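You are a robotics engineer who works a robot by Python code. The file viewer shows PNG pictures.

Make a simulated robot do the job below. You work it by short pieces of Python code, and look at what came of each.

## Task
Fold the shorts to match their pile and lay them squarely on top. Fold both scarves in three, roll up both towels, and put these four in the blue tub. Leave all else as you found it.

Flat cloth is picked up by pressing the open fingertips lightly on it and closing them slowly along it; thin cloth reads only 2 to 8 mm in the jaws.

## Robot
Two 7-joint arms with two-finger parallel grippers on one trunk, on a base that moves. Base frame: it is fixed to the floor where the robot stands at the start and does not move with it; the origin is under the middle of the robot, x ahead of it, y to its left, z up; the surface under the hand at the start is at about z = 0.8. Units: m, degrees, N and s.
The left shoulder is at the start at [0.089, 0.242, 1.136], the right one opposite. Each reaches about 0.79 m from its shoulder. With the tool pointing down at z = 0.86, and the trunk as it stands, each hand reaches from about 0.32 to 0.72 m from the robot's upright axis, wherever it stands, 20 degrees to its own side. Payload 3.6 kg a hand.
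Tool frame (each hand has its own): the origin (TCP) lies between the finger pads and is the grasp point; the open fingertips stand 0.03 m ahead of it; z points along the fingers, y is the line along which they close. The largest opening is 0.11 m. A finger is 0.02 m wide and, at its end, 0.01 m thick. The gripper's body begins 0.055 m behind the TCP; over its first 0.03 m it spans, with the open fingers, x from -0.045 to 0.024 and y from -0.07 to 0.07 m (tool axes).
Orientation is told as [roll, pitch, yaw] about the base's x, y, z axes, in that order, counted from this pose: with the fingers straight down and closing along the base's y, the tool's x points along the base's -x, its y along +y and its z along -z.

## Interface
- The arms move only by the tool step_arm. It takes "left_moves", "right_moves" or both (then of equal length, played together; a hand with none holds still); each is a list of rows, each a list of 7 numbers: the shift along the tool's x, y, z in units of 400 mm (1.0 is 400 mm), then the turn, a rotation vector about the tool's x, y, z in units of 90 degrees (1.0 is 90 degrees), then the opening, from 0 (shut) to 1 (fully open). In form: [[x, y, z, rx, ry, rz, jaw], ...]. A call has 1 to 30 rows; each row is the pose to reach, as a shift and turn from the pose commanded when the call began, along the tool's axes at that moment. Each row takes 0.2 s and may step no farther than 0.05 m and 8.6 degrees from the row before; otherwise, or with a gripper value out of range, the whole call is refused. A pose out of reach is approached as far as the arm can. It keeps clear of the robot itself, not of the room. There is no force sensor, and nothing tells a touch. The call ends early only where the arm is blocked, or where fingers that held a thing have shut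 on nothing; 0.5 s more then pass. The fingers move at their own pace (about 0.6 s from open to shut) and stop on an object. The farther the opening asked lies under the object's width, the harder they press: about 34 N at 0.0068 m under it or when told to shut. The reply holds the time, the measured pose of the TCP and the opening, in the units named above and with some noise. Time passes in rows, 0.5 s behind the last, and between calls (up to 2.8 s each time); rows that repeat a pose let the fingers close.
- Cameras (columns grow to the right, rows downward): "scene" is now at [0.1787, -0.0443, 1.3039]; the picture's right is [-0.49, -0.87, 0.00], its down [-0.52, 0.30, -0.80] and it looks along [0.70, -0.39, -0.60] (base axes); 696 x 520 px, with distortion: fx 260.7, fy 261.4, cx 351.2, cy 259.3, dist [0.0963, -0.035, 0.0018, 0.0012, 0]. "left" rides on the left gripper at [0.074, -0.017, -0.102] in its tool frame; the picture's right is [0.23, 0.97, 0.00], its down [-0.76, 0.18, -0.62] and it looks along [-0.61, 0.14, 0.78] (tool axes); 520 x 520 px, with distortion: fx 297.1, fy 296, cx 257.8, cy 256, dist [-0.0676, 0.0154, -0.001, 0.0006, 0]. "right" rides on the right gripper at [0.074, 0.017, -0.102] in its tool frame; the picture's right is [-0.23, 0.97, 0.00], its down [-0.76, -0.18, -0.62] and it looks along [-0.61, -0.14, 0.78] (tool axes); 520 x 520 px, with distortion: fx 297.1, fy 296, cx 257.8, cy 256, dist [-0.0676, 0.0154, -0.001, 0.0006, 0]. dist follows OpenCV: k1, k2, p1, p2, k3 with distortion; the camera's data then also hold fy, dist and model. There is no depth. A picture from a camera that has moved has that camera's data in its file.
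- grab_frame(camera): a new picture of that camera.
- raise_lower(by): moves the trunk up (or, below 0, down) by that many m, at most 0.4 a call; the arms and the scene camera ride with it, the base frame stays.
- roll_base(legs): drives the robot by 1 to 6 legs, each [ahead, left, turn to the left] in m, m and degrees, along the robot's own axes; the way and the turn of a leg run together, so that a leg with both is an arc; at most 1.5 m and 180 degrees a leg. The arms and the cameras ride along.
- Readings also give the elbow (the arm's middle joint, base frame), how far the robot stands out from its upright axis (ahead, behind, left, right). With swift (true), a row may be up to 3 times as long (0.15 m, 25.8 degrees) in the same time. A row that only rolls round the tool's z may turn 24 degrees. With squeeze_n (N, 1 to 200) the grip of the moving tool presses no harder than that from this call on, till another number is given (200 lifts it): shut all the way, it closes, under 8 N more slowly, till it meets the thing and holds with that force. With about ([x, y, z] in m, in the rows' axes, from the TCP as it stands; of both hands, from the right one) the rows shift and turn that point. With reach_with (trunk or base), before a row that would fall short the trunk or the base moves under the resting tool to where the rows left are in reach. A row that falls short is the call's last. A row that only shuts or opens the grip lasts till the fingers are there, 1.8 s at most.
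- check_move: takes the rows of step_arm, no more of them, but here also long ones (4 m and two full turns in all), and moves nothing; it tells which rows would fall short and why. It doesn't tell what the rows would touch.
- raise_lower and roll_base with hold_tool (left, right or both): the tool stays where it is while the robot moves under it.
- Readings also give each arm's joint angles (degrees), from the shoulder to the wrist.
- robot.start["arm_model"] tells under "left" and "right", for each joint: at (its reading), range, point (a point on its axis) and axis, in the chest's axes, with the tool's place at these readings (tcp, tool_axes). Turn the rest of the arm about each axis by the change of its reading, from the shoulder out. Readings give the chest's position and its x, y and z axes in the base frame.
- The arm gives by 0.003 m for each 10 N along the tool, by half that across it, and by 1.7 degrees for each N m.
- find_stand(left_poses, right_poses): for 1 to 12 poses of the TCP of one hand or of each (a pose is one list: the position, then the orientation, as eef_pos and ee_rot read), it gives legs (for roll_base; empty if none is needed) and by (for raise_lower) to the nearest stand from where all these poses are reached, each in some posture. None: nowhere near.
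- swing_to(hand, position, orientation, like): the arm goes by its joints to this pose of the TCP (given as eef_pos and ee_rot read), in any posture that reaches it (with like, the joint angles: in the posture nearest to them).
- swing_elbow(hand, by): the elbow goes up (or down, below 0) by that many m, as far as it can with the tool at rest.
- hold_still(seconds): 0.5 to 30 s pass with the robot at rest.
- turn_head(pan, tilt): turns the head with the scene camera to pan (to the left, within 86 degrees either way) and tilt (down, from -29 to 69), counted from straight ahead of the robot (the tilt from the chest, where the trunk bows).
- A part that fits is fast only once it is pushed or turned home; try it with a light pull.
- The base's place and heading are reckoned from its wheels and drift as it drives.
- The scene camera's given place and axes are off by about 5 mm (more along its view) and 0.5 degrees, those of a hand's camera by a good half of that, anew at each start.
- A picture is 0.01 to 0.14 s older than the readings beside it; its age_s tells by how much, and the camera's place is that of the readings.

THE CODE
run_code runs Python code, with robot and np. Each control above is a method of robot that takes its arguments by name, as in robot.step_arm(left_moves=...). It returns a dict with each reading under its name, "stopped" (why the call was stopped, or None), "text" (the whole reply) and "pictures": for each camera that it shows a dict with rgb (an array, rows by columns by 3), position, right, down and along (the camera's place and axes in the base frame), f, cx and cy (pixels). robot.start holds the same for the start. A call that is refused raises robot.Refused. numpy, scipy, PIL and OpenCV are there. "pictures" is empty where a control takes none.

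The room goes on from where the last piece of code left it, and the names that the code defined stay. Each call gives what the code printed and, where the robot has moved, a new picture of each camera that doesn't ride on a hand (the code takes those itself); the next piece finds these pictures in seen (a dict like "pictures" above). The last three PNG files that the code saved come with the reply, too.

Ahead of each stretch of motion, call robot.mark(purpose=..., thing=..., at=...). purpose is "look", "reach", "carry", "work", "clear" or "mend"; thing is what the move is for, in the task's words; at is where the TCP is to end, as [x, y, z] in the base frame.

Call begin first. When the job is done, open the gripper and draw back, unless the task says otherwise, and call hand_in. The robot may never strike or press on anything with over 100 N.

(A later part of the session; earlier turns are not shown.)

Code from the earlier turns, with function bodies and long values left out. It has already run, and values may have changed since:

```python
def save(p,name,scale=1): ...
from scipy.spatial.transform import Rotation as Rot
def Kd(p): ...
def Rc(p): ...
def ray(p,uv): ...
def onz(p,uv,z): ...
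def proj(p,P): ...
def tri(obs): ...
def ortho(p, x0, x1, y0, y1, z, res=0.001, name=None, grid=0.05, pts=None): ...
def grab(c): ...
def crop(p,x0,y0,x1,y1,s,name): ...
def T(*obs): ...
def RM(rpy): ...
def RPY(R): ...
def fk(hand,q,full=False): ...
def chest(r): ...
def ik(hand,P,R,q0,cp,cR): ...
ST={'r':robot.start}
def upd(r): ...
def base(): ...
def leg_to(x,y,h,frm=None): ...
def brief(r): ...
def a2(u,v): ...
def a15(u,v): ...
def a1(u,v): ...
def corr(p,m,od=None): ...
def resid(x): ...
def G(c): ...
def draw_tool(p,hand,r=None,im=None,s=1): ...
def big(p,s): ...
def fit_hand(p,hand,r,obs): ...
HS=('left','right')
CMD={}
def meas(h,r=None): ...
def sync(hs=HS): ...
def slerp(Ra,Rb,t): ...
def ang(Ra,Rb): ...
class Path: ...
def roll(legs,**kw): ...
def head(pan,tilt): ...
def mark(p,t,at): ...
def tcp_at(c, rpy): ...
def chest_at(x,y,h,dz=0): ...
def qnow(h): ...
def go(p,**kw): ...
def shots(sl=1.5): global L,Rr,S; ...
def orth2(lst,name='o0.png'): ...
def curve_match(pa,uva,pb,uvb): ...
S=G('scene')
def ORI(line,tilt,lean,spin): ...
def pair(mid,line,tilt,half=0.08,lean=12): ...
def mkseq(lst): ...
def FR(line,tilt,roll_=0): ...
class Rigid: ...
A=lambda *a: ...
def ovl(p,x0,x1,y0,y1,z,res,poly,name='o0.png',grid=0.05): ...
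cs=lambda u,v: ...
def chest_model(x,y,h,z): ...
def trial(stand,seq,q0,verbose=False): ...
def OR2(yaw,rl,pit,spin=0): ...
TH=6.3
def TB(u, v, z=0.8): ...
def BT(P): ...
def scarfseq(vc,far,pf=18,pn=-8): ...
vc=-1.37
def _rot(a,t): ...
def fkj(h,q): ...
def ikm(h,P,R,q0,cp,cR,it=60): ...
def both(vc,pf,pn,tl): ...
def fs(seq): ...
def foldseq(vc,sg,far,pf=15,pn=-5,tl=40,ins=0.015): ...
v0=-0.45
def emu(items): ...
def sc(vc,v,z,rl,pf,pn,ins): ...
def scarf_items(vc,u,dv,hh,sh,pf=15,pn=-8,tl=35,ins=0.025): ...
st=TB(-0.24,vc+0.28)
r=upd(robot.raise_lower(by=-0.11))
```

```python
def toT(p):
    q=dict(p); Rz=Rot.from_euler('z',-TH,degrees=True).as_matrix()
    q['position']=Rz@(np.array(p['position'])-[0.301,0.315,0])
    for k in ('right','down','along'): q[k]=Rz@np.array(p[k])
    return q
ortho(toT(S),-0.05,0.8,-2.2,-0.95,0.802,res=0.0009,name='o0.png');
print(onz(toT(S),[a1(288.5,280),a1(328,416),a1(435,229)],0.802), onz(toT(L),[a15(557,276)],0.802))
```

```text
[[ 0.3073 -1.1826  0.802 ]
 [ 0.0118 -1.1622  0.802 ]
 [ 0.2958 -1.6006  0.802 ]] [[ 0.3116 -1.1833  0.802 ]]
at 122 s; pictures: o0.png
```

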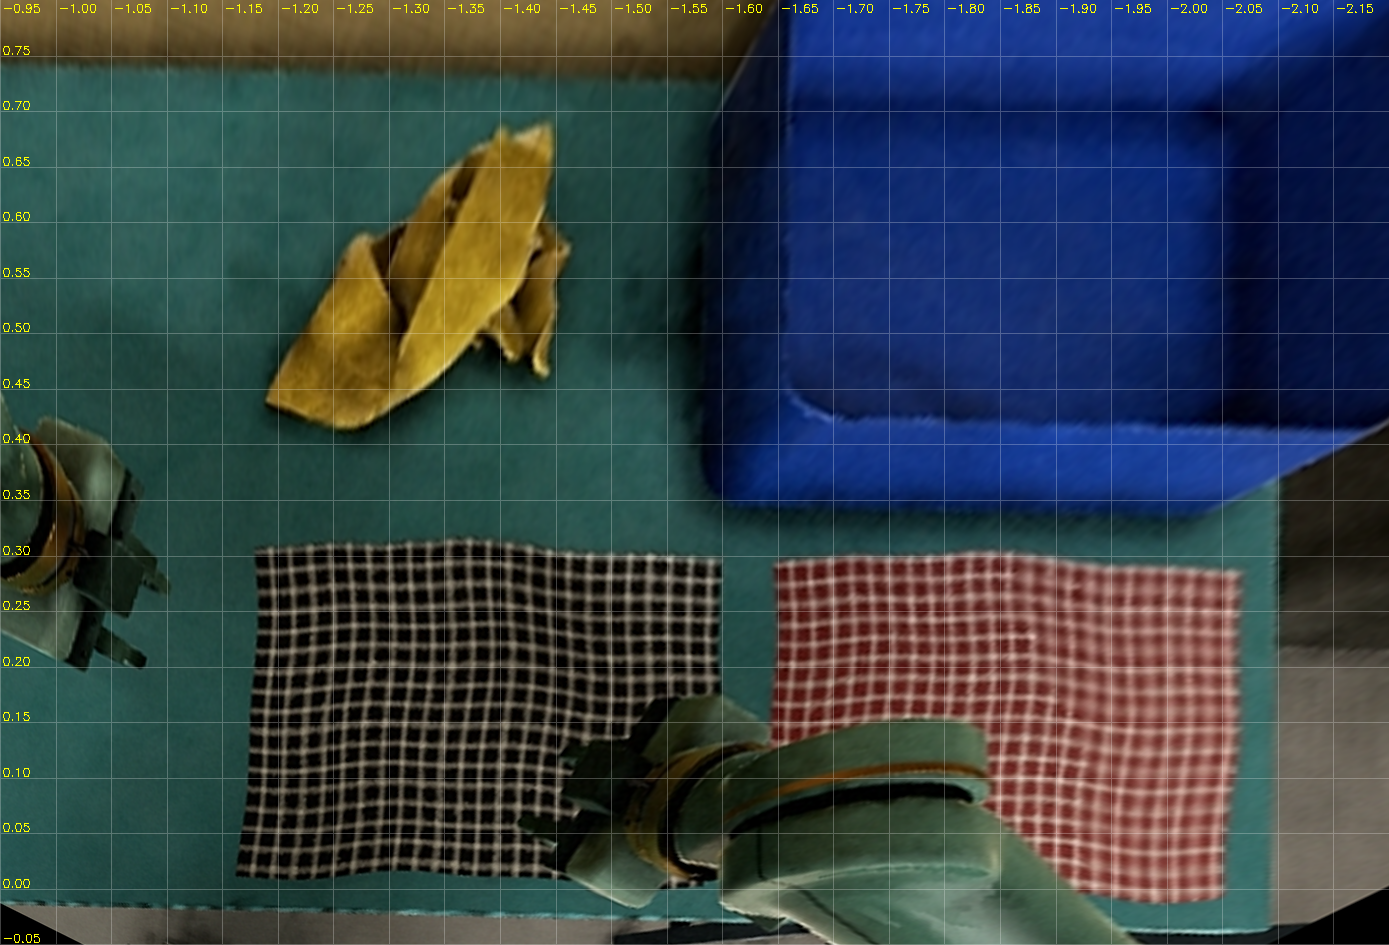

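```python
def H(u,v,z,rl=0,pit=0,j=None,yaw=0,spin=0):
    R=OR2(TH+yaw,rl,pit,spin); return (tcp_at(TB(u,v,z),R),R,j)
PF,PN=15,-8
tl_=H(0.282,-1.198,0.835,0,PF,0.37,-2); tr_=H(0.042,-1.182,0.835,0,PN,0.37,-2)
mark('reach','the black checked scarf',tl_[0])
p=Path().to(l=tl_,r=tr_,lvia=[tl_[0]+[-0.02,0.03,0.06]],rvia=[tr_[0]+[0.0,-0.05,0.06]],w=8.3)
go(p); shots()
```

```text
left [0.7144, -0.8456, 0.8651] [0.0, -14.9, 4.2] w 0.0405 err mm [-0.2 -0.9 -1.5] q [  64.   26.  -65.   99.   88. -125.  128.]
right [0.4665, -0.8559, 0.8646] [0.0, 8.0, 4.3] w 0.0409 err mm [-0.2 -0.2 -1.5] q [  83.    4.  -97.  111.  114. -108.  119.]
at 127 s; pictures: scene, h.png
```

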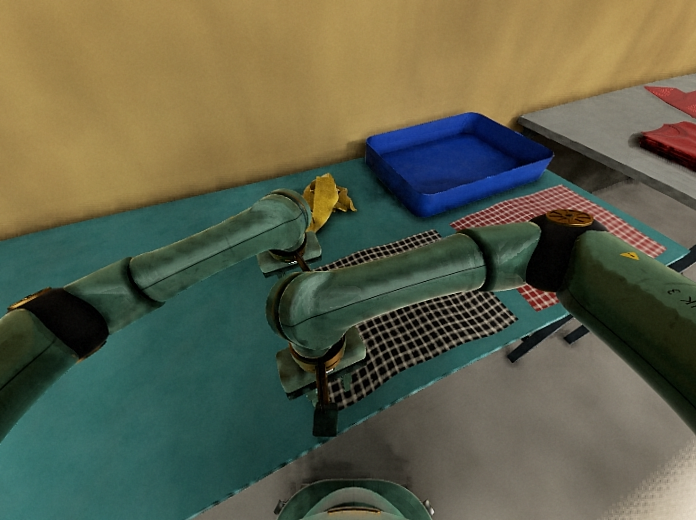

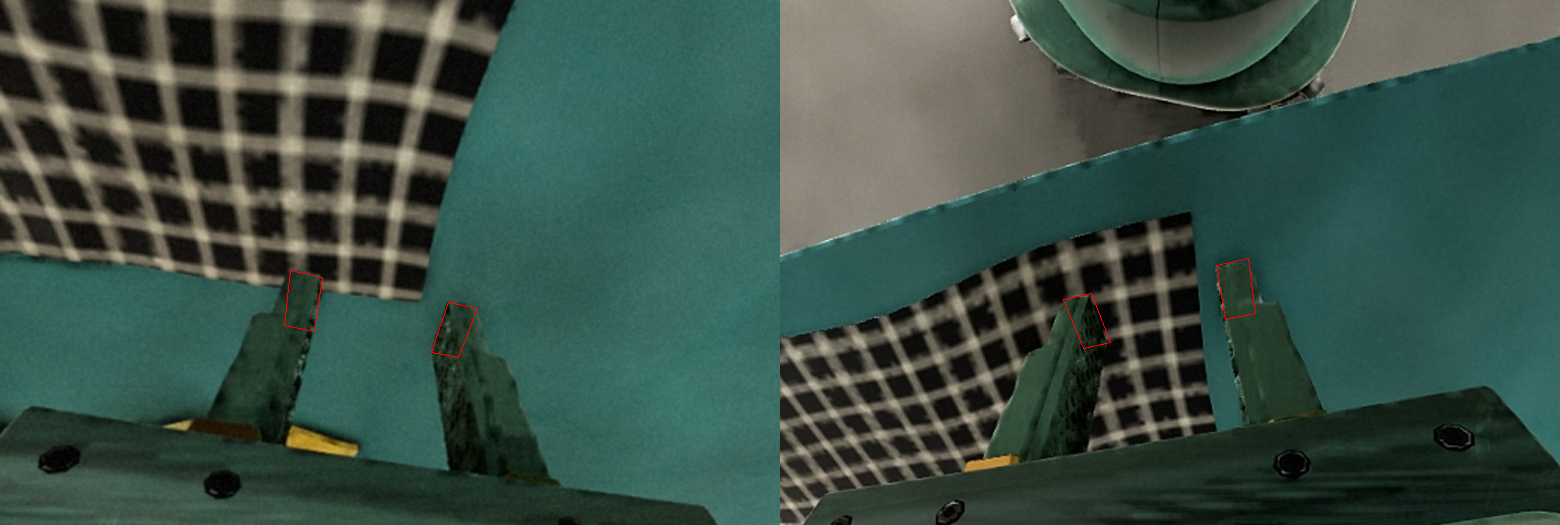

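```python
ZL,ZR=0.803,0.798
a=onz(toT(L),[a15(421,299),a15(434,235)],ZL+0.002); b=onz(toT(Rr),[a15(411,212),a15(420,300)],ZR+0.002); print(a,b)
def press(target=0.0015,hs=HS):
    # lower until each hand shows a light give; returns told contact offsets
    for k in range(4):
        e={h:meas(h)[0][2]-CMD[h][0][2]-EZ[h] for h in hs}
        need={h:-0.003 for h in hs if e[h]<0.0007}
        if not need: break
        Path().to(**{h[0]:(CMD[h][0]+[0,0,need[h]],) for h in need},n=1).run(quiet=True)
    e={h:meas(h)[0][2]-CMD[h][0][2]-EZ[h] for h in hs}; print('give',{h:round(e[h]*1000,1) for h in hs},'tip z',{h:round(CMD[h][0][2]+e[h]-(tcp_at([0,0,0],CMD[h][1]))[2],4) for h in hs})
    return e
EZ={h:meas(h)[0][2]-CMD[h][0][2] for h in HS}
vl=a[:,1].mean()+0.003-0.02; vr=b[:,1].mean()+0.003-0.02
tl_=H(a[0,0]-0.03,vl,ZL-0.001,-1.5,PF,0.37,-2); tr_=H(b[0,0]+0.03,vr,ZR-0.001,-1.5,PN,0.37,-2)
mark('reach','the black checked scarf',tl_[0])
Path().to(l=(tl_[0]+[0,0,0.008],tl_[1]),r=(tr_[0]+[0,0,0.008],tr_[1]),n=2).to(l=tl_,r=tr_,n=2).run()
shots()
```

```text
[[ 0.3079 -1.1816  0.805 ]
 [ 0.2777 -1.1842  0.805 ]] [[ 0.011  -1.1657  0.8   ]
 [ 0.0456 -1.1703  0.8   ]]
left [0.711, -0.8474, 0.8366] [-1.6, -14.9, 4.6] w 0.0403 err mm [ 0.2 -1.2  3. ] q [  60.   25.  -65.   98.   81. -119.  124.]
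right [0.4653, -0.858, 0.8283] [-1.8, 7.7, 4.0] w 0.0409 err mm [-0.7 -0.   0.2] q [  79.    4. -101.  108.  108. -107.  117.]
at 128 s; pictures: scene, h.png
```

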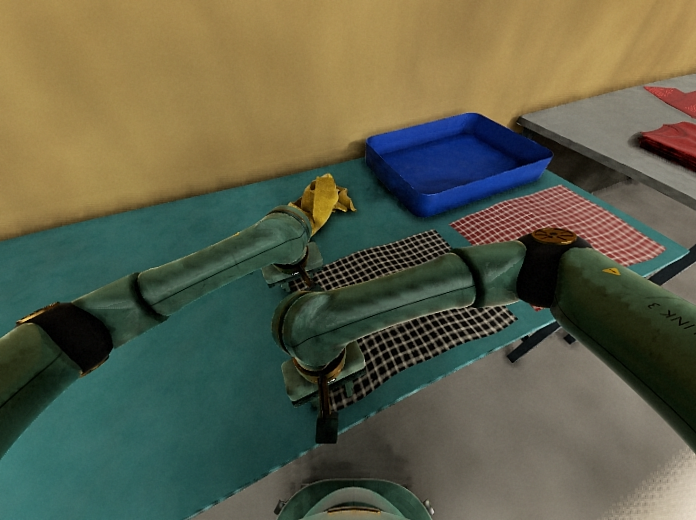

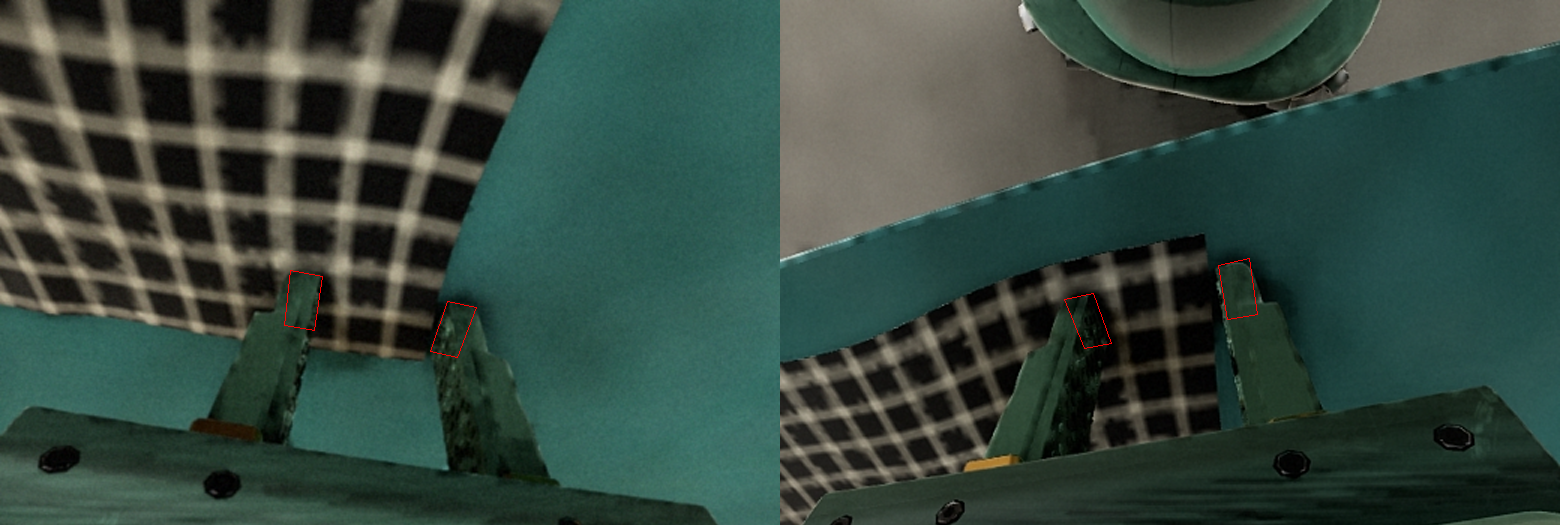

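```python
def TV(du,dv,dz=0): return TB(du,dv,dz)-TB(0,0,0)
def scoop(sg,w0,dz=(0,0),n=6,hs=HS):
    # close with the inner finger at rest; sg=+1: the edge is on the left (+v) side
    p=Path(); a={h[0]:(CMD[h][0]+TV(0,-sg*(w0-0.006)/2,dz[HS.index(h)]),None,0.05) for h in hs}
    p.to(**a,n=n); p.to(**{k:(v[0]+TV(0,-sg*0.001,0.0005),None,0) for k,v in a.items()},n=1); return p
scoop(1,0.04,dz=(0.002,0)).run(); shots()
```

```text
left [0.7125, -0.8653, 0.8367] [-1.4, -15.0, 4.4] w 0.0064 err mm [-0.2 -1.2  0.6] q [  62.   22.  -66.   95.   81. -119.  124.]
right [0.4679, -0.8754, 0.8286] [-1.5, 7.9, 4.3] w 0.0084 err mm [-0.1  0.4  0. ] q [  79.    7. -100.  110.  108. -107.  115.]
at 130 s; pictures: scene, h.png
```

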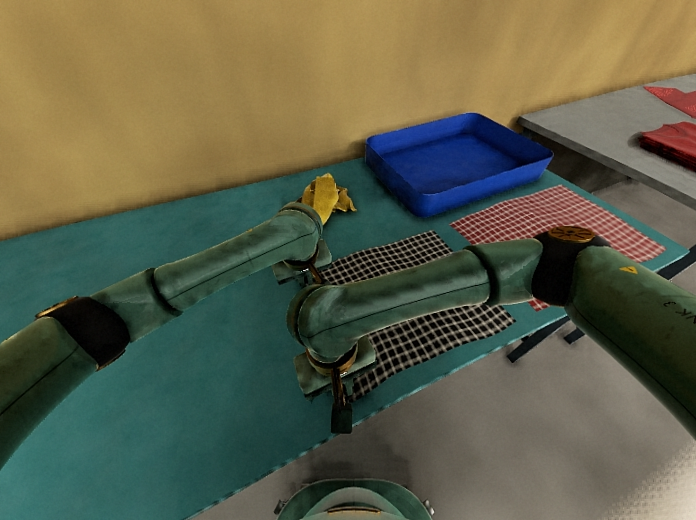

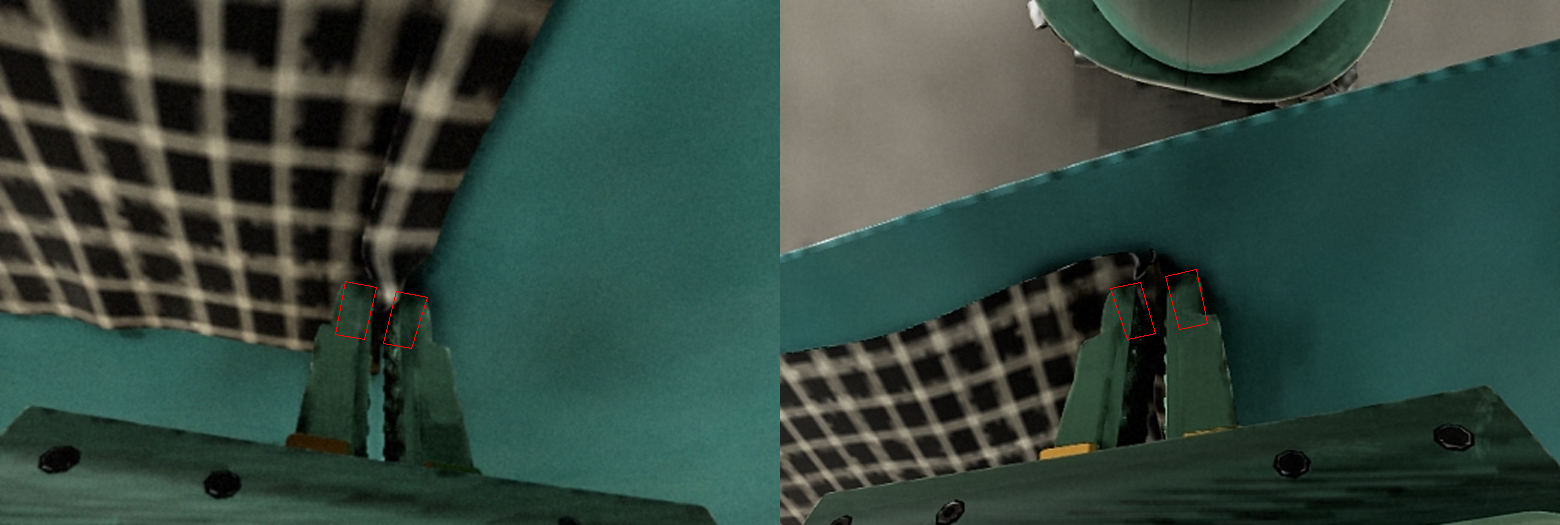

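```python
def tipT(h):
    P,R,_=CMD[h]; c=P-tcp_at([0,0,0],R); return np.r_[BT(c),c[2]]
print(tipT('left'),tipT('right'))
def foldpath(keys,c0,p=None,v=0.022,j=None):
    # keys: (dv,h,roll[,du]) from the pinch place c0
    from scipy.interpolate import PchipInterpolator
    p=p or Path(); K=np.array(keys,float); d=np.diff(K,axis=0)
    T=np.r_[0,np.cumsum(np.maximum(np.linalg.norm(d[:,:2],axis=1)/v,np.abs(d[:,2])/5.5))]; f=PchipInterpolator(T,K)
    for t in np.linspace(0,T[-1],int(np.ceil(T[-1]))+1)[1:]:
        k=f(t); a={}
        for h,pit in (('left',PF),('right',PN)):
            c=c0[h]; a[h[0]]=H(c[0]+DU*k[0],c[1]+k[0],c[2]+k[1],k[2],pit,j,YW)
        p.to(**a,n=1)
    return p
C0={h:tipT(h) for h in HS}; YW=-2; DU=0.03
for tl in (25,35,45):
    foldpath([(0,0,-1.5),(-0.035,0.06,0),(-0.10,0.088,10),(-0.16,0.05,tl-8),(-0.195,0.018,tl)],C0).check()
```

```text
[ 0.2779 -1.2179  0.8045] [ 0.041  -1.203   0.7975]
rows 12 left hand would fall short: row 10, 11, 12 (row 10: joint 2 at its end (1 is at the shoulder); short by 0.022 m and 2.0 degrees; no clear posture reaches the last pose from here; it does with the base 0.1 m ahead and 0.0 to the left and the trunk moved by -0.15; with reach_with the robot looks for a place from which the rows are in reach)
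rows 12 left hand would fall short: row 9, 10, 11, 12 (row 9: joint 2 at its end (1 is at the shoulder); short by 0.017 m and 4.0 degrees; no clear posture reaches the last pose from here; it does with the base 0.071 m ahead and -0.071 to the left and the trunk moved by -0.15; with reach_with the robot looks for a place from which the rows are in reach)
rows 14 left hand would fall short: row 10, 11, 12, 13, 14 (row 10: joint 2 at its end (1 is at the shoulder); short by 0.019 m and 6.0 degrees; no clear posture reaches the last pose from here; it does with the base 0.141 m ahead and -0.141 to the left; with reach_with the robot looks for a place from which the rows are in reach)
at 130 s; pictures: scene
```

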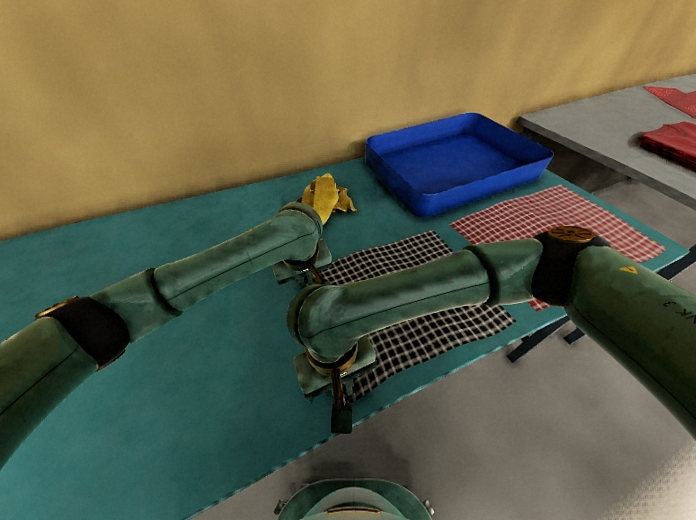

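```python
mark('work','the black scarf: first fold',H(0.28,-1.325,0.89,15,PF)[0])
go(foldpath([(0,0,-1.5),(-0.035,0.055,0),(-0.105,0.085,15)],C0)); shots()
```

```text
left [0.7217, -0.979, 0.918] [15.4, -14.1, 0.2] w 0.0021 err mm [-0.1 -1.2 -2. ] q [  82.   -7.  -72.   55.   99. -138.  129.]
right [0.4768, -0.9905, 0.9109] [15.1, 7.6, 6.4] w 0.0084 err mm [-0.2 -1.1 -1.6] q [  80.   37.  -83.  123.  121. -103.   92.]
at 132 s; pictures: scene, h.png
```

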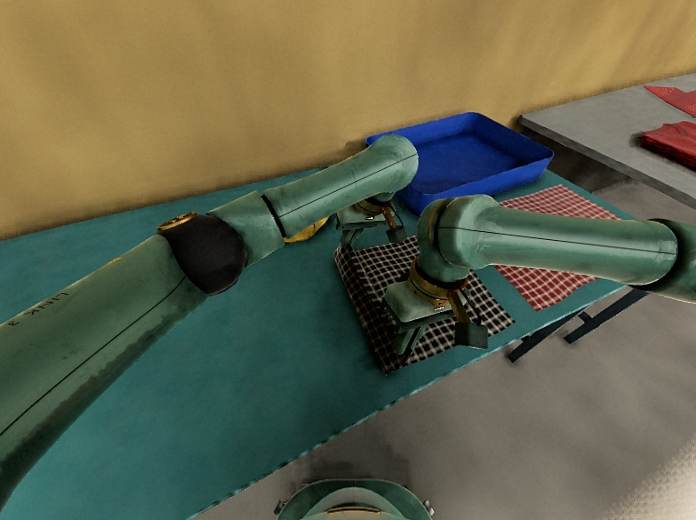

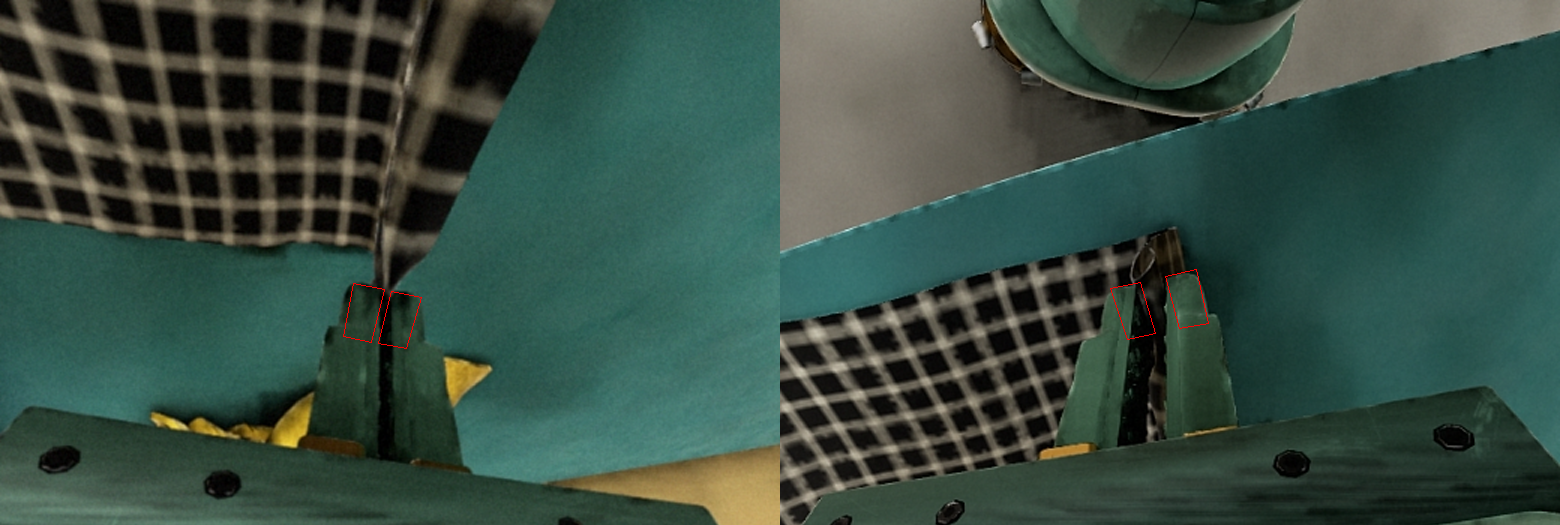

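```python
def rollT(u,v,hh,**kw):
    P=TB(u,v); return roll([leg_to(P[0],P[1],TH+hh)],**kw)
print(BT(base()))
keep=dict(CMD)
rollT(-0.23,-1.09-0.18,-25,hold_tool='both'); print({h:meas(h)[0]-keep[h][0] for h in HS})
for tl in (45,55):
    foldpath([(-0.105,0.085,15),(-0.16,0.052,tl-10),(-0.195,0.02,tl)],C0).check()
```

```text
[-0.2354 -1.0903]
base [0.2021, -0.9146, -18.9] None
{'left': array([ 0.0001,  0.0035, -0.0016]), 'right': array([-0.0001,  0.0041, -0.0018])}
rows 6 left hand would fall short: row 6 (row 6: joint 2 at its end (1 is at the shoulder); short by 0.027 m and 5.0 degrees; the last pose is in reach with the trunk moved by -0.15 m; with reach_with the robot looks for a place from which the rows are in reach)
rows 8 left hand would fall short: row 7, 8 (row 7: joint 2 at its end (1 is at the shoulder); short by 0.025 m and 5.0 degrees; no clear posture reaches the last pose from here; it does with the base 0.0 m ahead and -0.1 to the left and the trunk moved by -0.15; with reach_with the robot looks for a place from which the rows are in reach)
at 135 s; pictures: scene
```

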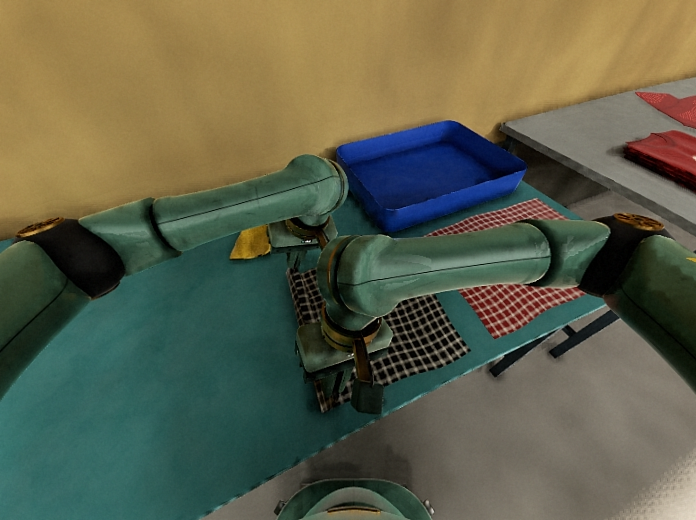

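```python
brief(ST['r']); print(BT(base()))
for PF in (15,25):
  for tl in (35,40,45,55):
    print(PF,tl,end=' '); foldpath([(-0.105,0.085,15),(-0.16,0.052,tl-10),(-0.195,0.02,tl)],C0).check()
PF=15
```

```text
t 135.0 stopped None base [0.2021, -0.9146, -18.9] chest [0.2555, -0.9343, 1.169]
  left [0.7219, -0.9743, 0.9184] [15.4, -13.9, 0.3] w 0.0021 q [81.1, 18.7, -78.5, 92.7, 116.3, -145.0, 146.9]
  right [0.4769, -0.9853, 0.9107] [15.1, 7.9, 6.5] w 0.0084 q [81.1, 15.2, -88.1, 120.6, 114.3, -99.8, 110.4]
[-0.2332 -1.2113]
15 35 rows 6 every row is in reach
15 40 rows 6 left hand would fall short: row 6 (row 6: joint 2 at its end (1 is at the shoulder); short by 0.015 m and 3.0 degrees; the last pose is in reach with the trunk moved by -0.15 m; with reach_with the robot looks for a place from which the rows are in reach)
15 45 rows 6 left hand would fall short: row 6 (row 6: joint 2 at its end (1 is at the shoulder); short by 0.027 m and 5.0 degrees; the last pose is in reach with the trunk moved by -0.15 m; with reach_with the robot looks for a place from which the rows are in reach)
15 55 rows 8 left hand would fall short: row 7, 8 (row 7: joint 2 at its end (1 is at the shoulder); short by 0.025 m and 5.0 degrees; no clear posture reaches the last pose from here; it does with the base 0.0 m ahead and -0.1 to the left and the trunk moved by -0.15; with reach_with the robot looks for a place from which the rows are in reach)
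25 35 rows 6 every row is in reach
25 40 rows 6 every row is in reach
25 45 rows 6 left hand would fall short: row 6 (row 6: joint 2 at its end (1 is at the shoulder); short by 0.014 m and 2.0 degrees; the last pose is in reach with the trunk moved by -0.15 m; with reach_with the robot looks for a place from which the rows are in reach)
25 55 rows 8 left hand would fall short: row 7, 8 (row 7: joint 2 at its end (1 is at the shoulder); short by 0.011 m and 2.0 degrees; the last pose is in reach with the trunk moved by -0.2 m; with reach_with the robot looks for a place from which the rows are in reach)
at 135 s; pictures: scene
```

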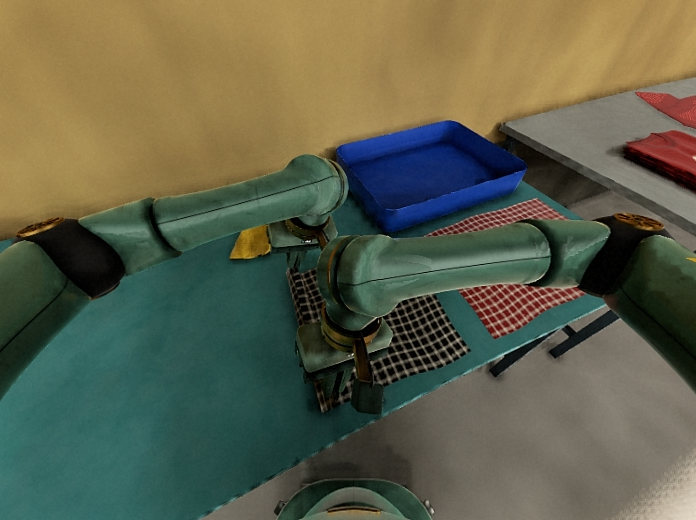

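```python
print(ST['r']['text'][-600:])
if go(foldpath([(-0.105,0.085,15),(-0.125,0.055,32),(-0.13,0.026,45)],C0)):
    b=BT(base()); rollT(b[0]-0.002,b[1]-0.065,base()[2]-TH); print(tipT('left'),tipT('right'))
shots()
```

```text
angles: [81.1, 18.7, -78.5, 92.7, 116.3, -145.0, 146.9]
left_elbow: [0.651, -0.7379, 1.076]
right_eef_pos: [0.4769, -0.9853, 0.9107]
right_ee_rot: [15.1, 7.9, 6.5]
right_width: 0.0084
right_joint angles: [81.1, 15.2, -88.1, 120.6, 114.3, -99.8, 110.4]
right_elbow: [0.4551, -1.315, 1.0698]
trunk travel left (down, up): [-0.282, 0.481]
robot x, y, heading: [0.2021, -0.9146, -18.9]
stands out: [0.55, 0.33, 0.38, 0.35]
chest position: [0.2555, -0.9343, 1.169]
chest axes: [[0.9328, -0.3207, -0.1644], [0.3251, 0.9457, -0.0003], [0.1555, -0.0532, 0.9864]]
head pan, tilt: [-0.1, 50.1]
cut short: leg 1
left [0.7252, -1.017, 0.8526] [45.9, -10.3, -6.3] w 0.0021 err mm [ 0.3 -0.2 -0.2] q [  84.  -12. -107.   42.  124. -145.  131.]
right [0.48, -1.0283, 0.8448] [45.4, 5.4, 9.9] w 0.0084 err mm [-0.1 -0.1 -0.7] q [ 52.  35. -72. 115. 111. -80.  62.]
base [0.2037, -0.9804, -19.1] None
[ 0.2718 -1.415   0.8301] [ 0.0356 -1.4     0.8236]
at 138 s; pictures: scene, h.png
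```

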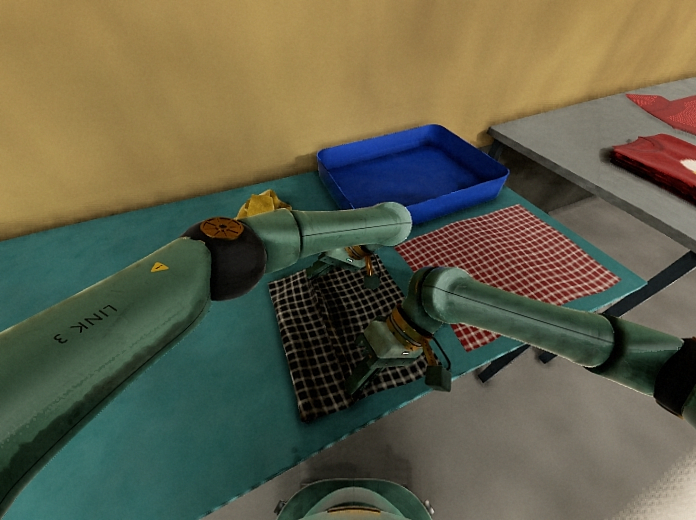

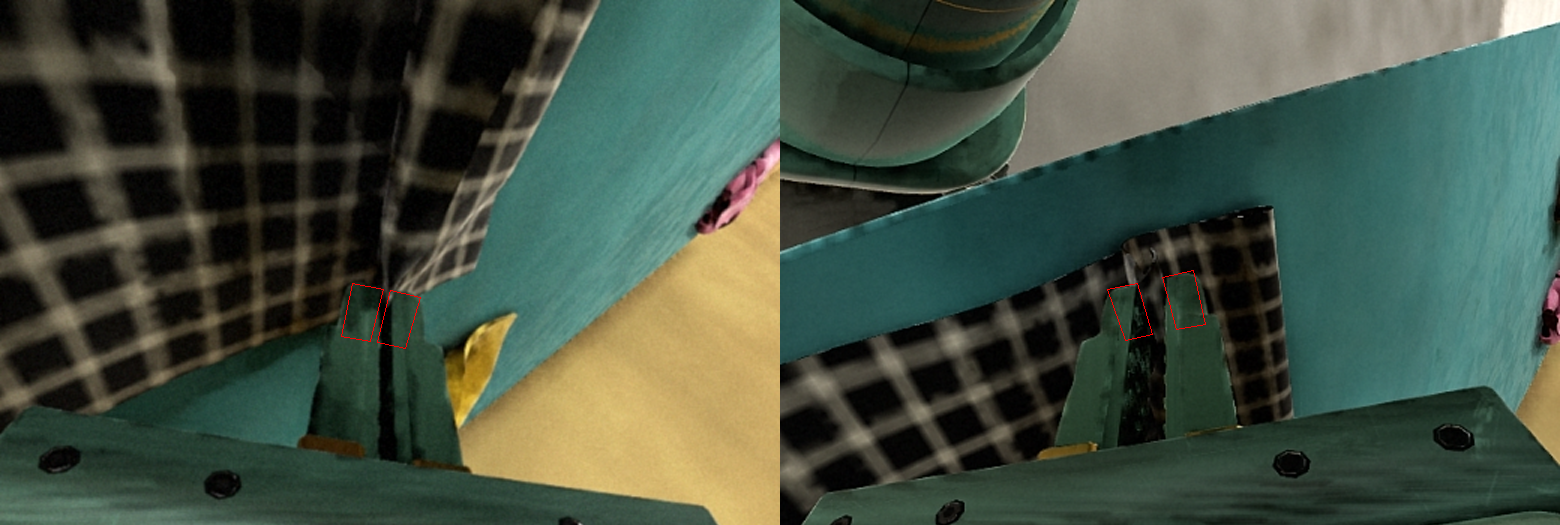

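```python
ortho(toT(S),-0.05,0.4,-1.7,-1.15,0.805,res=0.0005,name='o0.png'); crop(S,250,220,470,440,4,'c0.png')
print(onz(toT(Rr),[a15(492,207),a15(510,410)],0.803),onz(toT(L),[a15(476,270)],0.808))
```

```text
[[ 0.0222 -1.3036  0.803 ]
 [ 0.1382 -1.312   0.803 ]] [[ 0.3236 -1.3171  0.808 ]]
at 138 s; pictures: o0.png, c0.png
```

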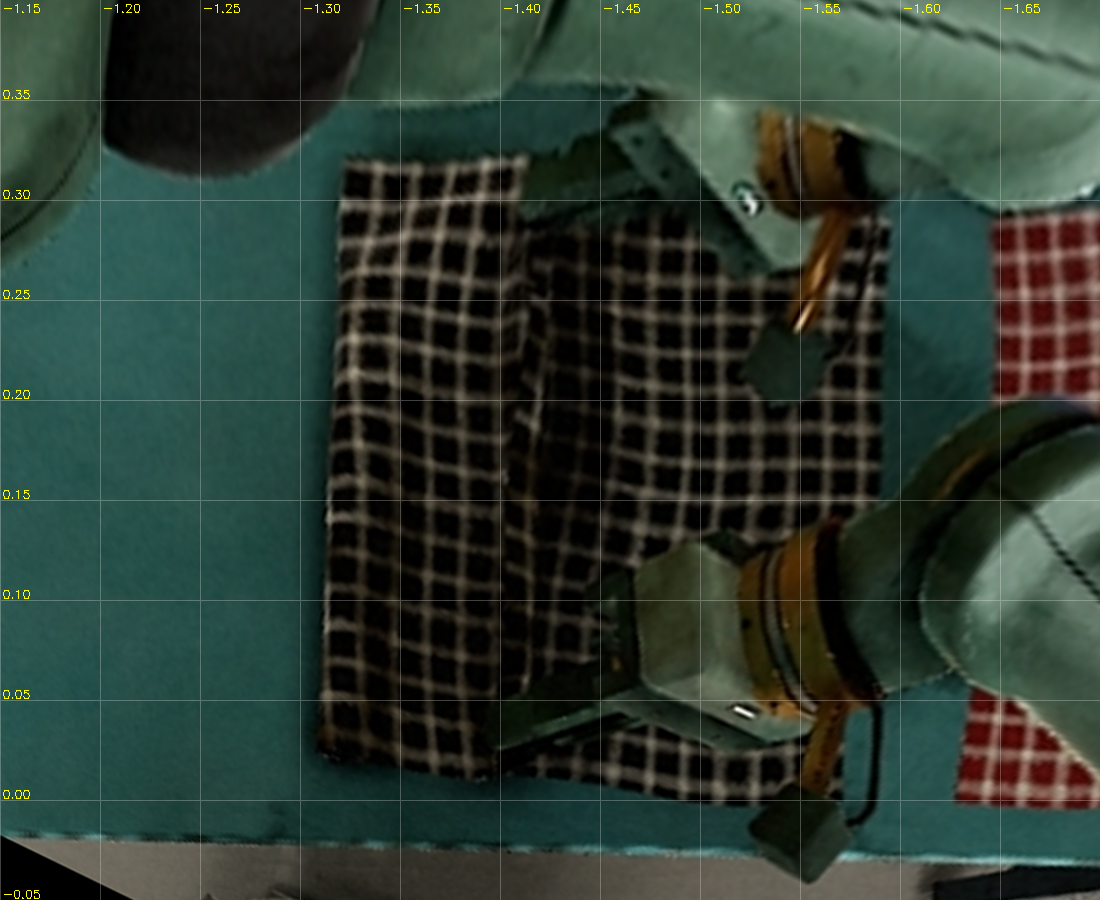

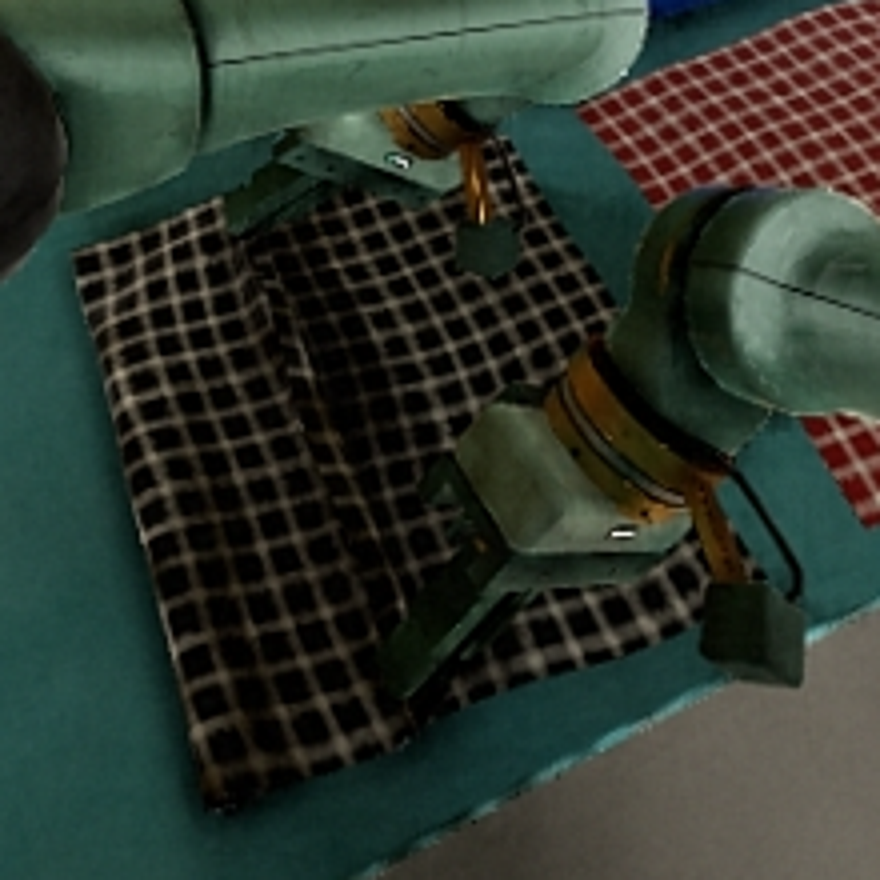

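```python
C1={h:tipT(h) for h in HS}
def both_(c,dv,z,rl,j,du=0):
    return dict(l=H(c['left'][0]+du,c['left'][1]+dv,ZL+z,rl,PF,j,YW),r=H(c['right'][0]+du,c['right'][1]+dv,ZR+z,rl,PN,j,YW))
ZL,ZR=0.8045,0.7975
p=Path().to(**both_(C1,-0.002,0.014,35,0),n=2).to(**both_(C1,-0.004,0.012,25,0.16),n=3).to(**both_(C1,-0.02,0.009,12,0.18),n=3).to(**both_(C1,-0.06,0.009,8,0.2),n=3).to(**both_(C1,-0.10,0.04,0,0.37),n=3)
mark('clear','the black scarf',p.last('left')[0])
go(p); shots(); ortho(toT(S),-0.05,0.4,-1.7,-1.15,0.805,res=0.0005,name='o0.png');
```

```text
left [0.7392, -1.1597, 0.877] [0.2, -14.9, 4.2] w 0.0411 err mm [-0.1  1.2  0.9] q [  84.    5.  -87.   72.   93. -106.  125.]
right [0.4951, -1.172, 0.8688] [0.3, 8.1, 4.5] w 0.0404 err mm [-0.1  0.5  0.2] q [  82.   29.  -94.  122.  114. -110.  106.]
at 142 s; pictures: scene, h.png, o0.png
```

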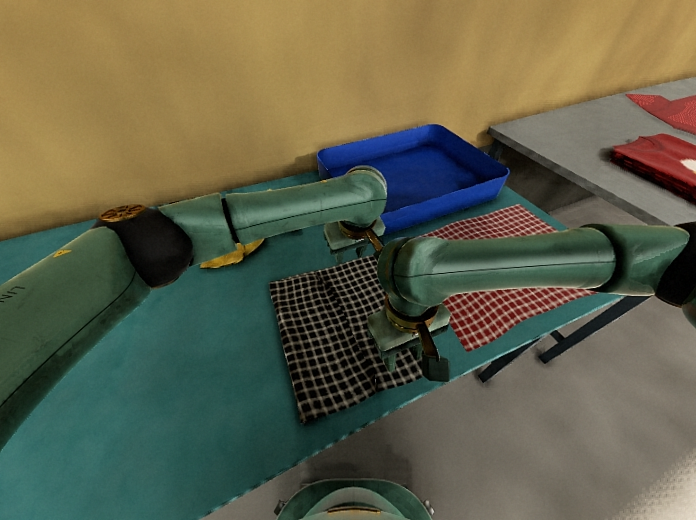

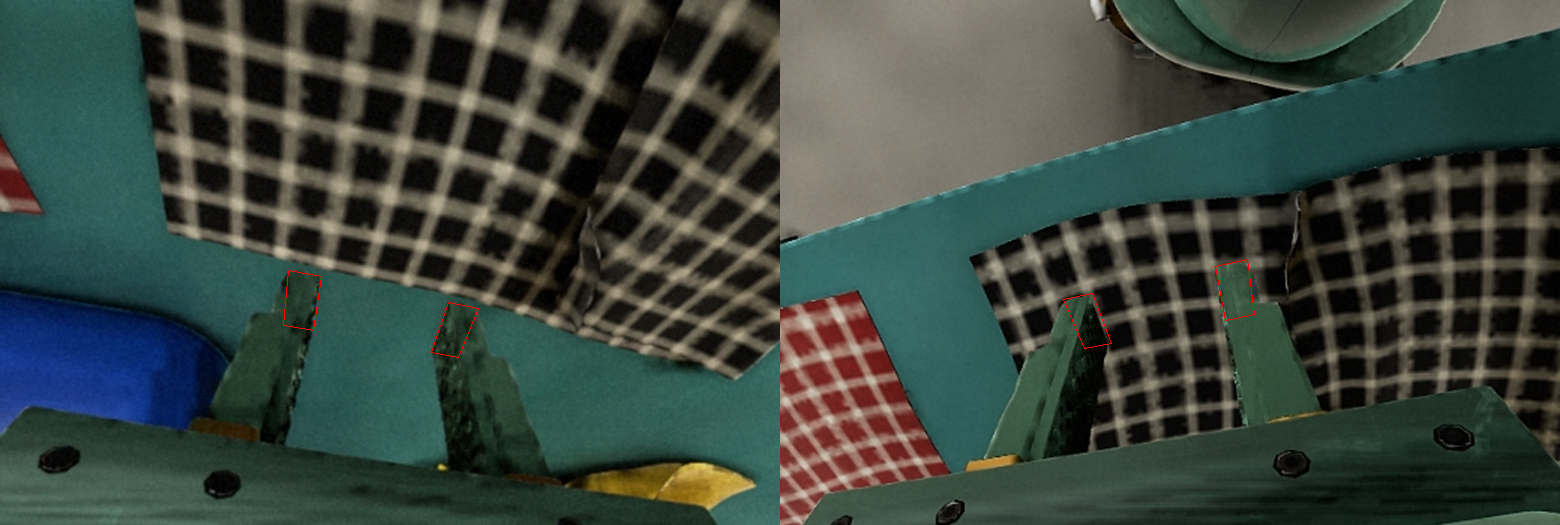

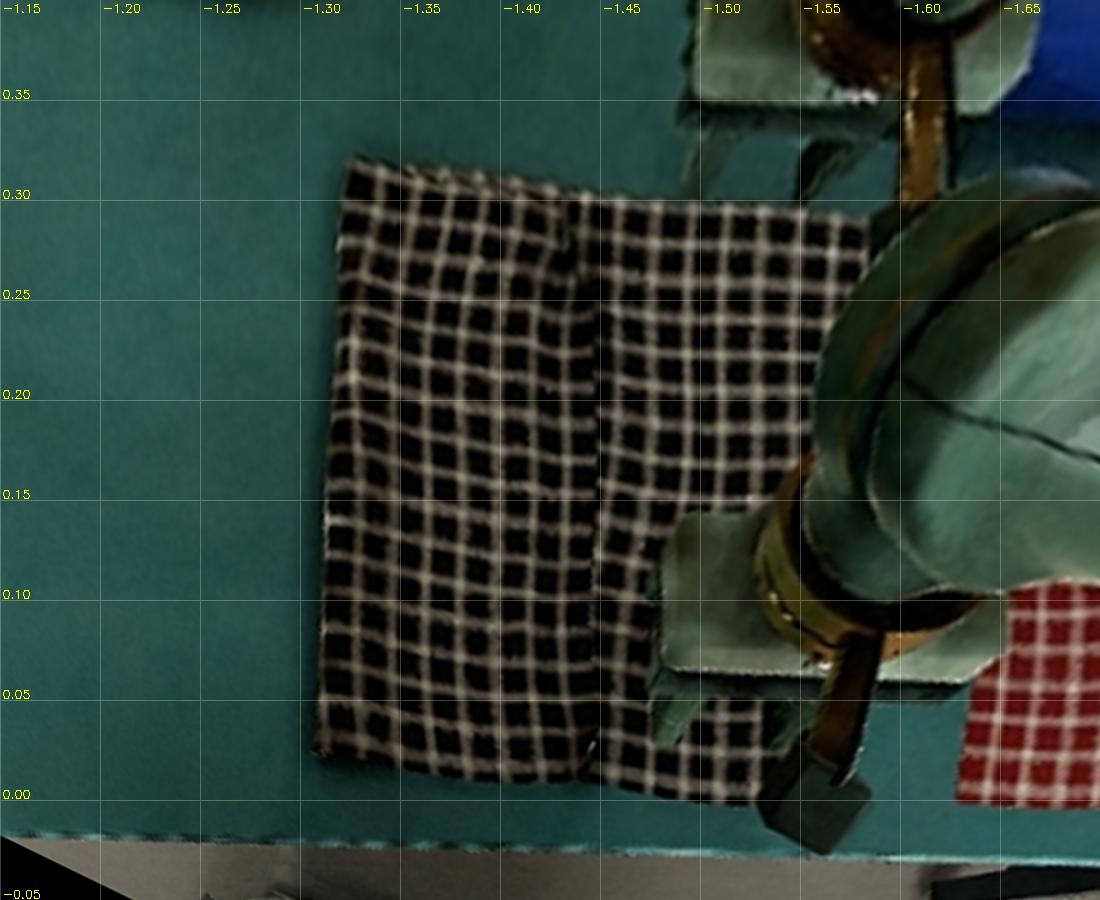

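```python
a=onz(toT(L),[a15(167,231),a15(158,160)],ZL+0.001); b=onz(toT(Rr),[a15(190,256),a15(220,330)],ZR+0.001); print(a,b)
def pick_edge(sg,ua,va,ub,vb,name):
    tl_=H(ua,va+sg*(0.003-0.02),ZL-0.0015,-1.5*sg,PF,0.37,YW); tr_=H(ub,vb+sg*(0.003-0.02),ZR-0.0015,-1.5*sg,PN,0.37,YW)
    mark('reach',name,tl_[0])
    return go(Path().to(l=(tl_[0]+[0,0,0.008],tl_[1],0.37),r=(tr_[0]+[0,0,0.008],tr_[1],0.37),lvia=[tl_[0]+[0,0,0.035]],rvia=[tr_[0]+[0,0,0.035]],v=0.025).to(l=tl_,r=tr_,n=2))
pick_edge(-1,a[0,0]-0.03,a[:,1].mean(),b[0,0]+0.03,b[:,1].mean(),'the black checked scarf'); shots()
```

```text
[[ 0.2948 -1.5999  0.8055]
 [ 0.2652 -1.5972  0.8055]] [[-0.0015 -1.5749  0.7985]
 [ 0.0323 -1.5771  0.7985]]
left [0.7396, -1.2272, 0.8358] [1.3, -14.8, 4.2] w 0.0411 err mm [-0.1  1.4  1.2] q [ 80. -15. -86.  39.  86. -95. 109.]
right [0.4946, -1.2313, 0.8287] [1.3, 7.8, 4.7] w 0.0404 err mm [-0.1  1.4  1.6] q [  74.   39.  -91.  119.  106. -107.   92.]
at 143 s; pictures: scene, h.png
```

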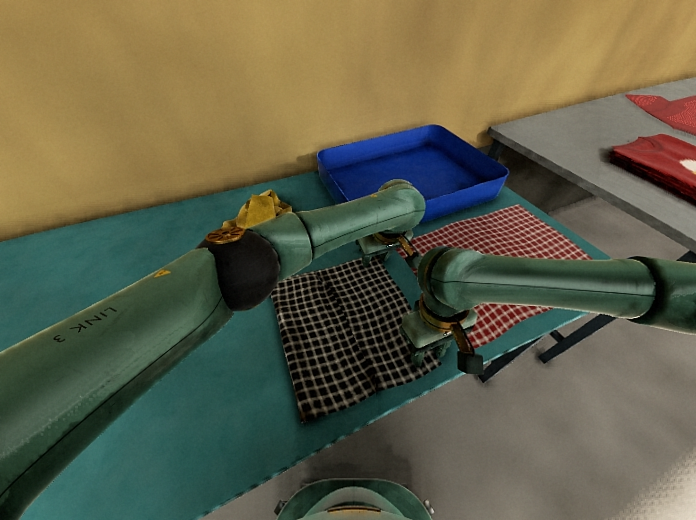

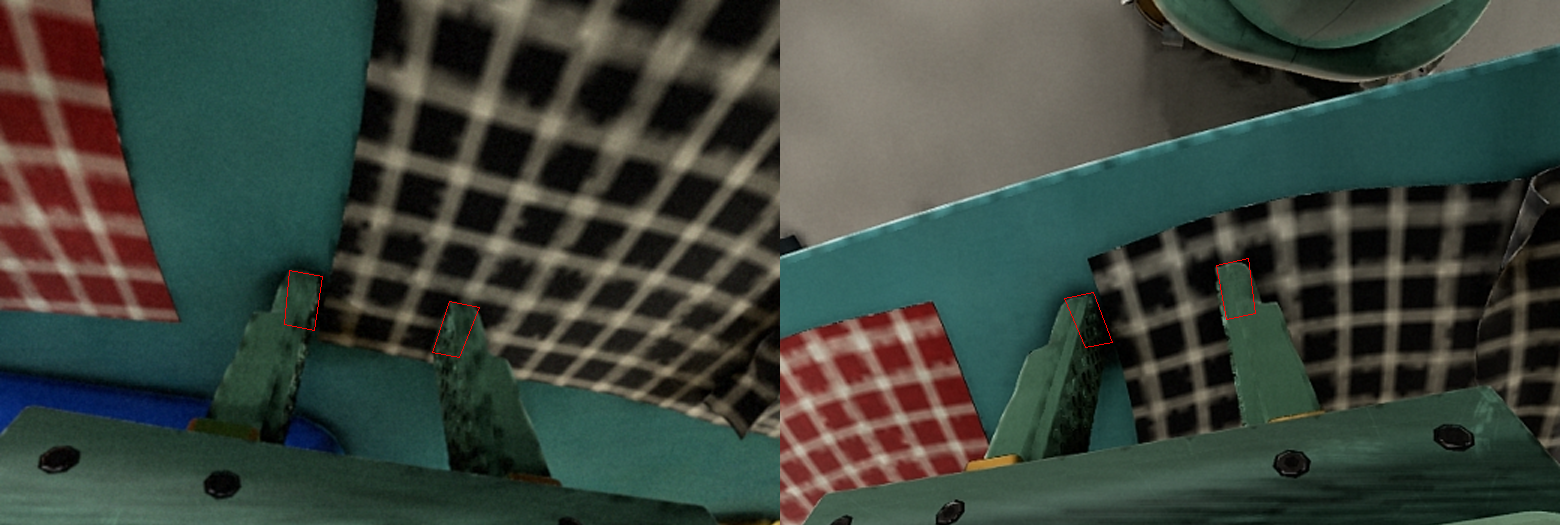

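```python
Path().to(l=(CMD['left'][0]+[0,0,-0.0015],),n=1).run(quiet=True)
scoop(-1,0.04).run()
C0={h:tipT(h) for h in HS}; DU=0.07; print(C0)
mark('work','the black scarf: second fold',H(0.28,-1.38,0.83,-30,PF)[0])
ok=go(foldpath([(0,0,1.5),(0.03,0.045,-5),(0.07,0.065,-18),(0.085,0.036,-30)],C0))
shots()
```

```text
left [0.7373, -1.2106, 0.8362] [1.2, -15.0, 4.0] w 0.0083 err mm [-0.4  0.1  2.6] q [ 80.  -9. -87.  49.  86. -98. 114.]
right [0.4933, -1.214, 0.829] [1.3, 7.7, 4.6] w 0.002 err mm [0.6 0.8 1.4] q [  74.   36.  -92.  120.  106. -107.   95.]
{'left': array([ 0.2648, -1.5635,  0.802 ]), 'right': array([ 0.0285, -1.541 ,  0.7965])}
left [0.7328, -1.1072, 0.8661] [-31.0, -13.0, 11.8] w 0.0075 err mm [-0.3  1.8  0.8] q [ 68.  30. -76. 102.  67. -75. 120.]
right [0.4887, -1.112, 0.8595] [-30.5, 6.8, 0.2] w 0.002 err mm [0.6 1.4 0.1] q [  96.   -5. -115.  107.  129. -121.  135.]
at 147 s; pictures: scene, h.png
```

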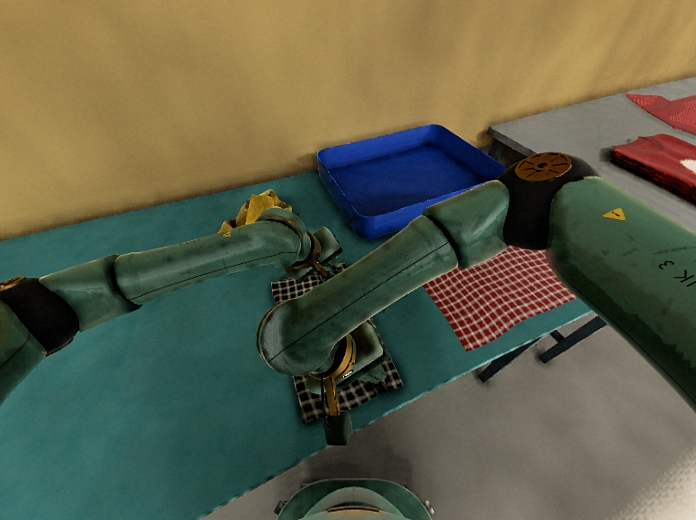

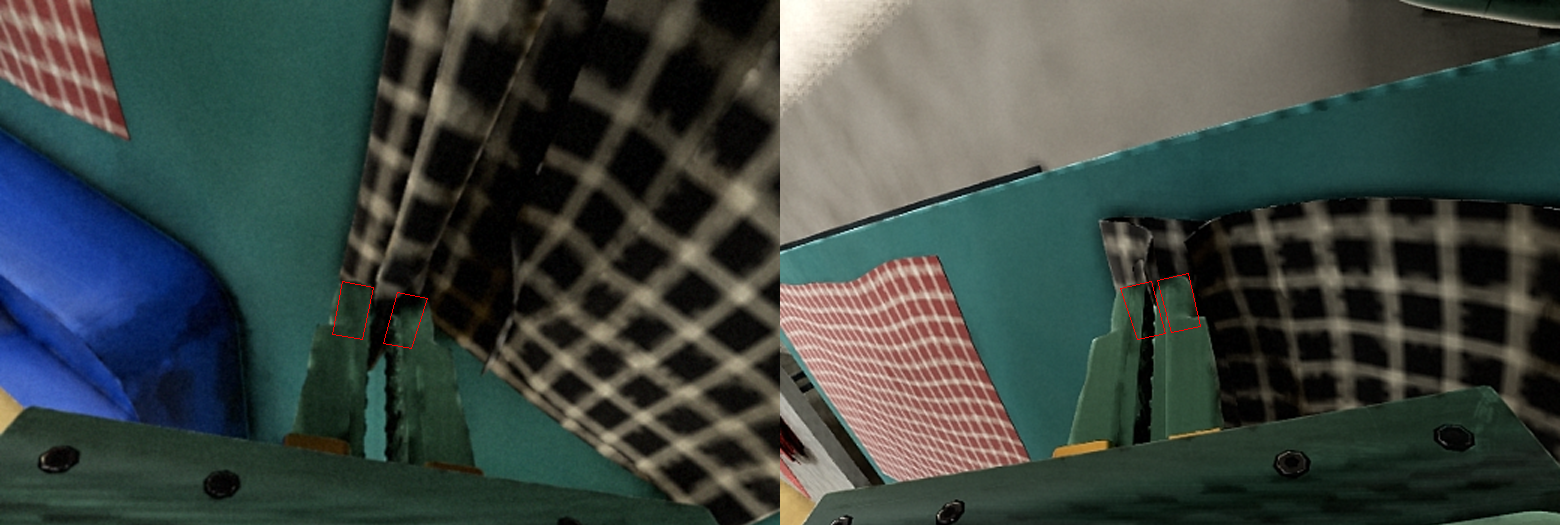

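```python
b=BT(base()); rollT(b[0]+0.005,b[1]+0.088,base()[2]-TH); print(tipT('left'),tipT('right'))
shots(); ortho(toT(S),-0.05,0.4,-1.7,-1.15,0.805,res=0.0005,name='o0.png');
```

```text
base [0.1986, -0.893, -18.9] None
[ 0.2751 -1.3908  0.8391] [ 0.0392 -1.3683  0.8325]
at 149 s; pictures: scene, h.png, o0.png
```

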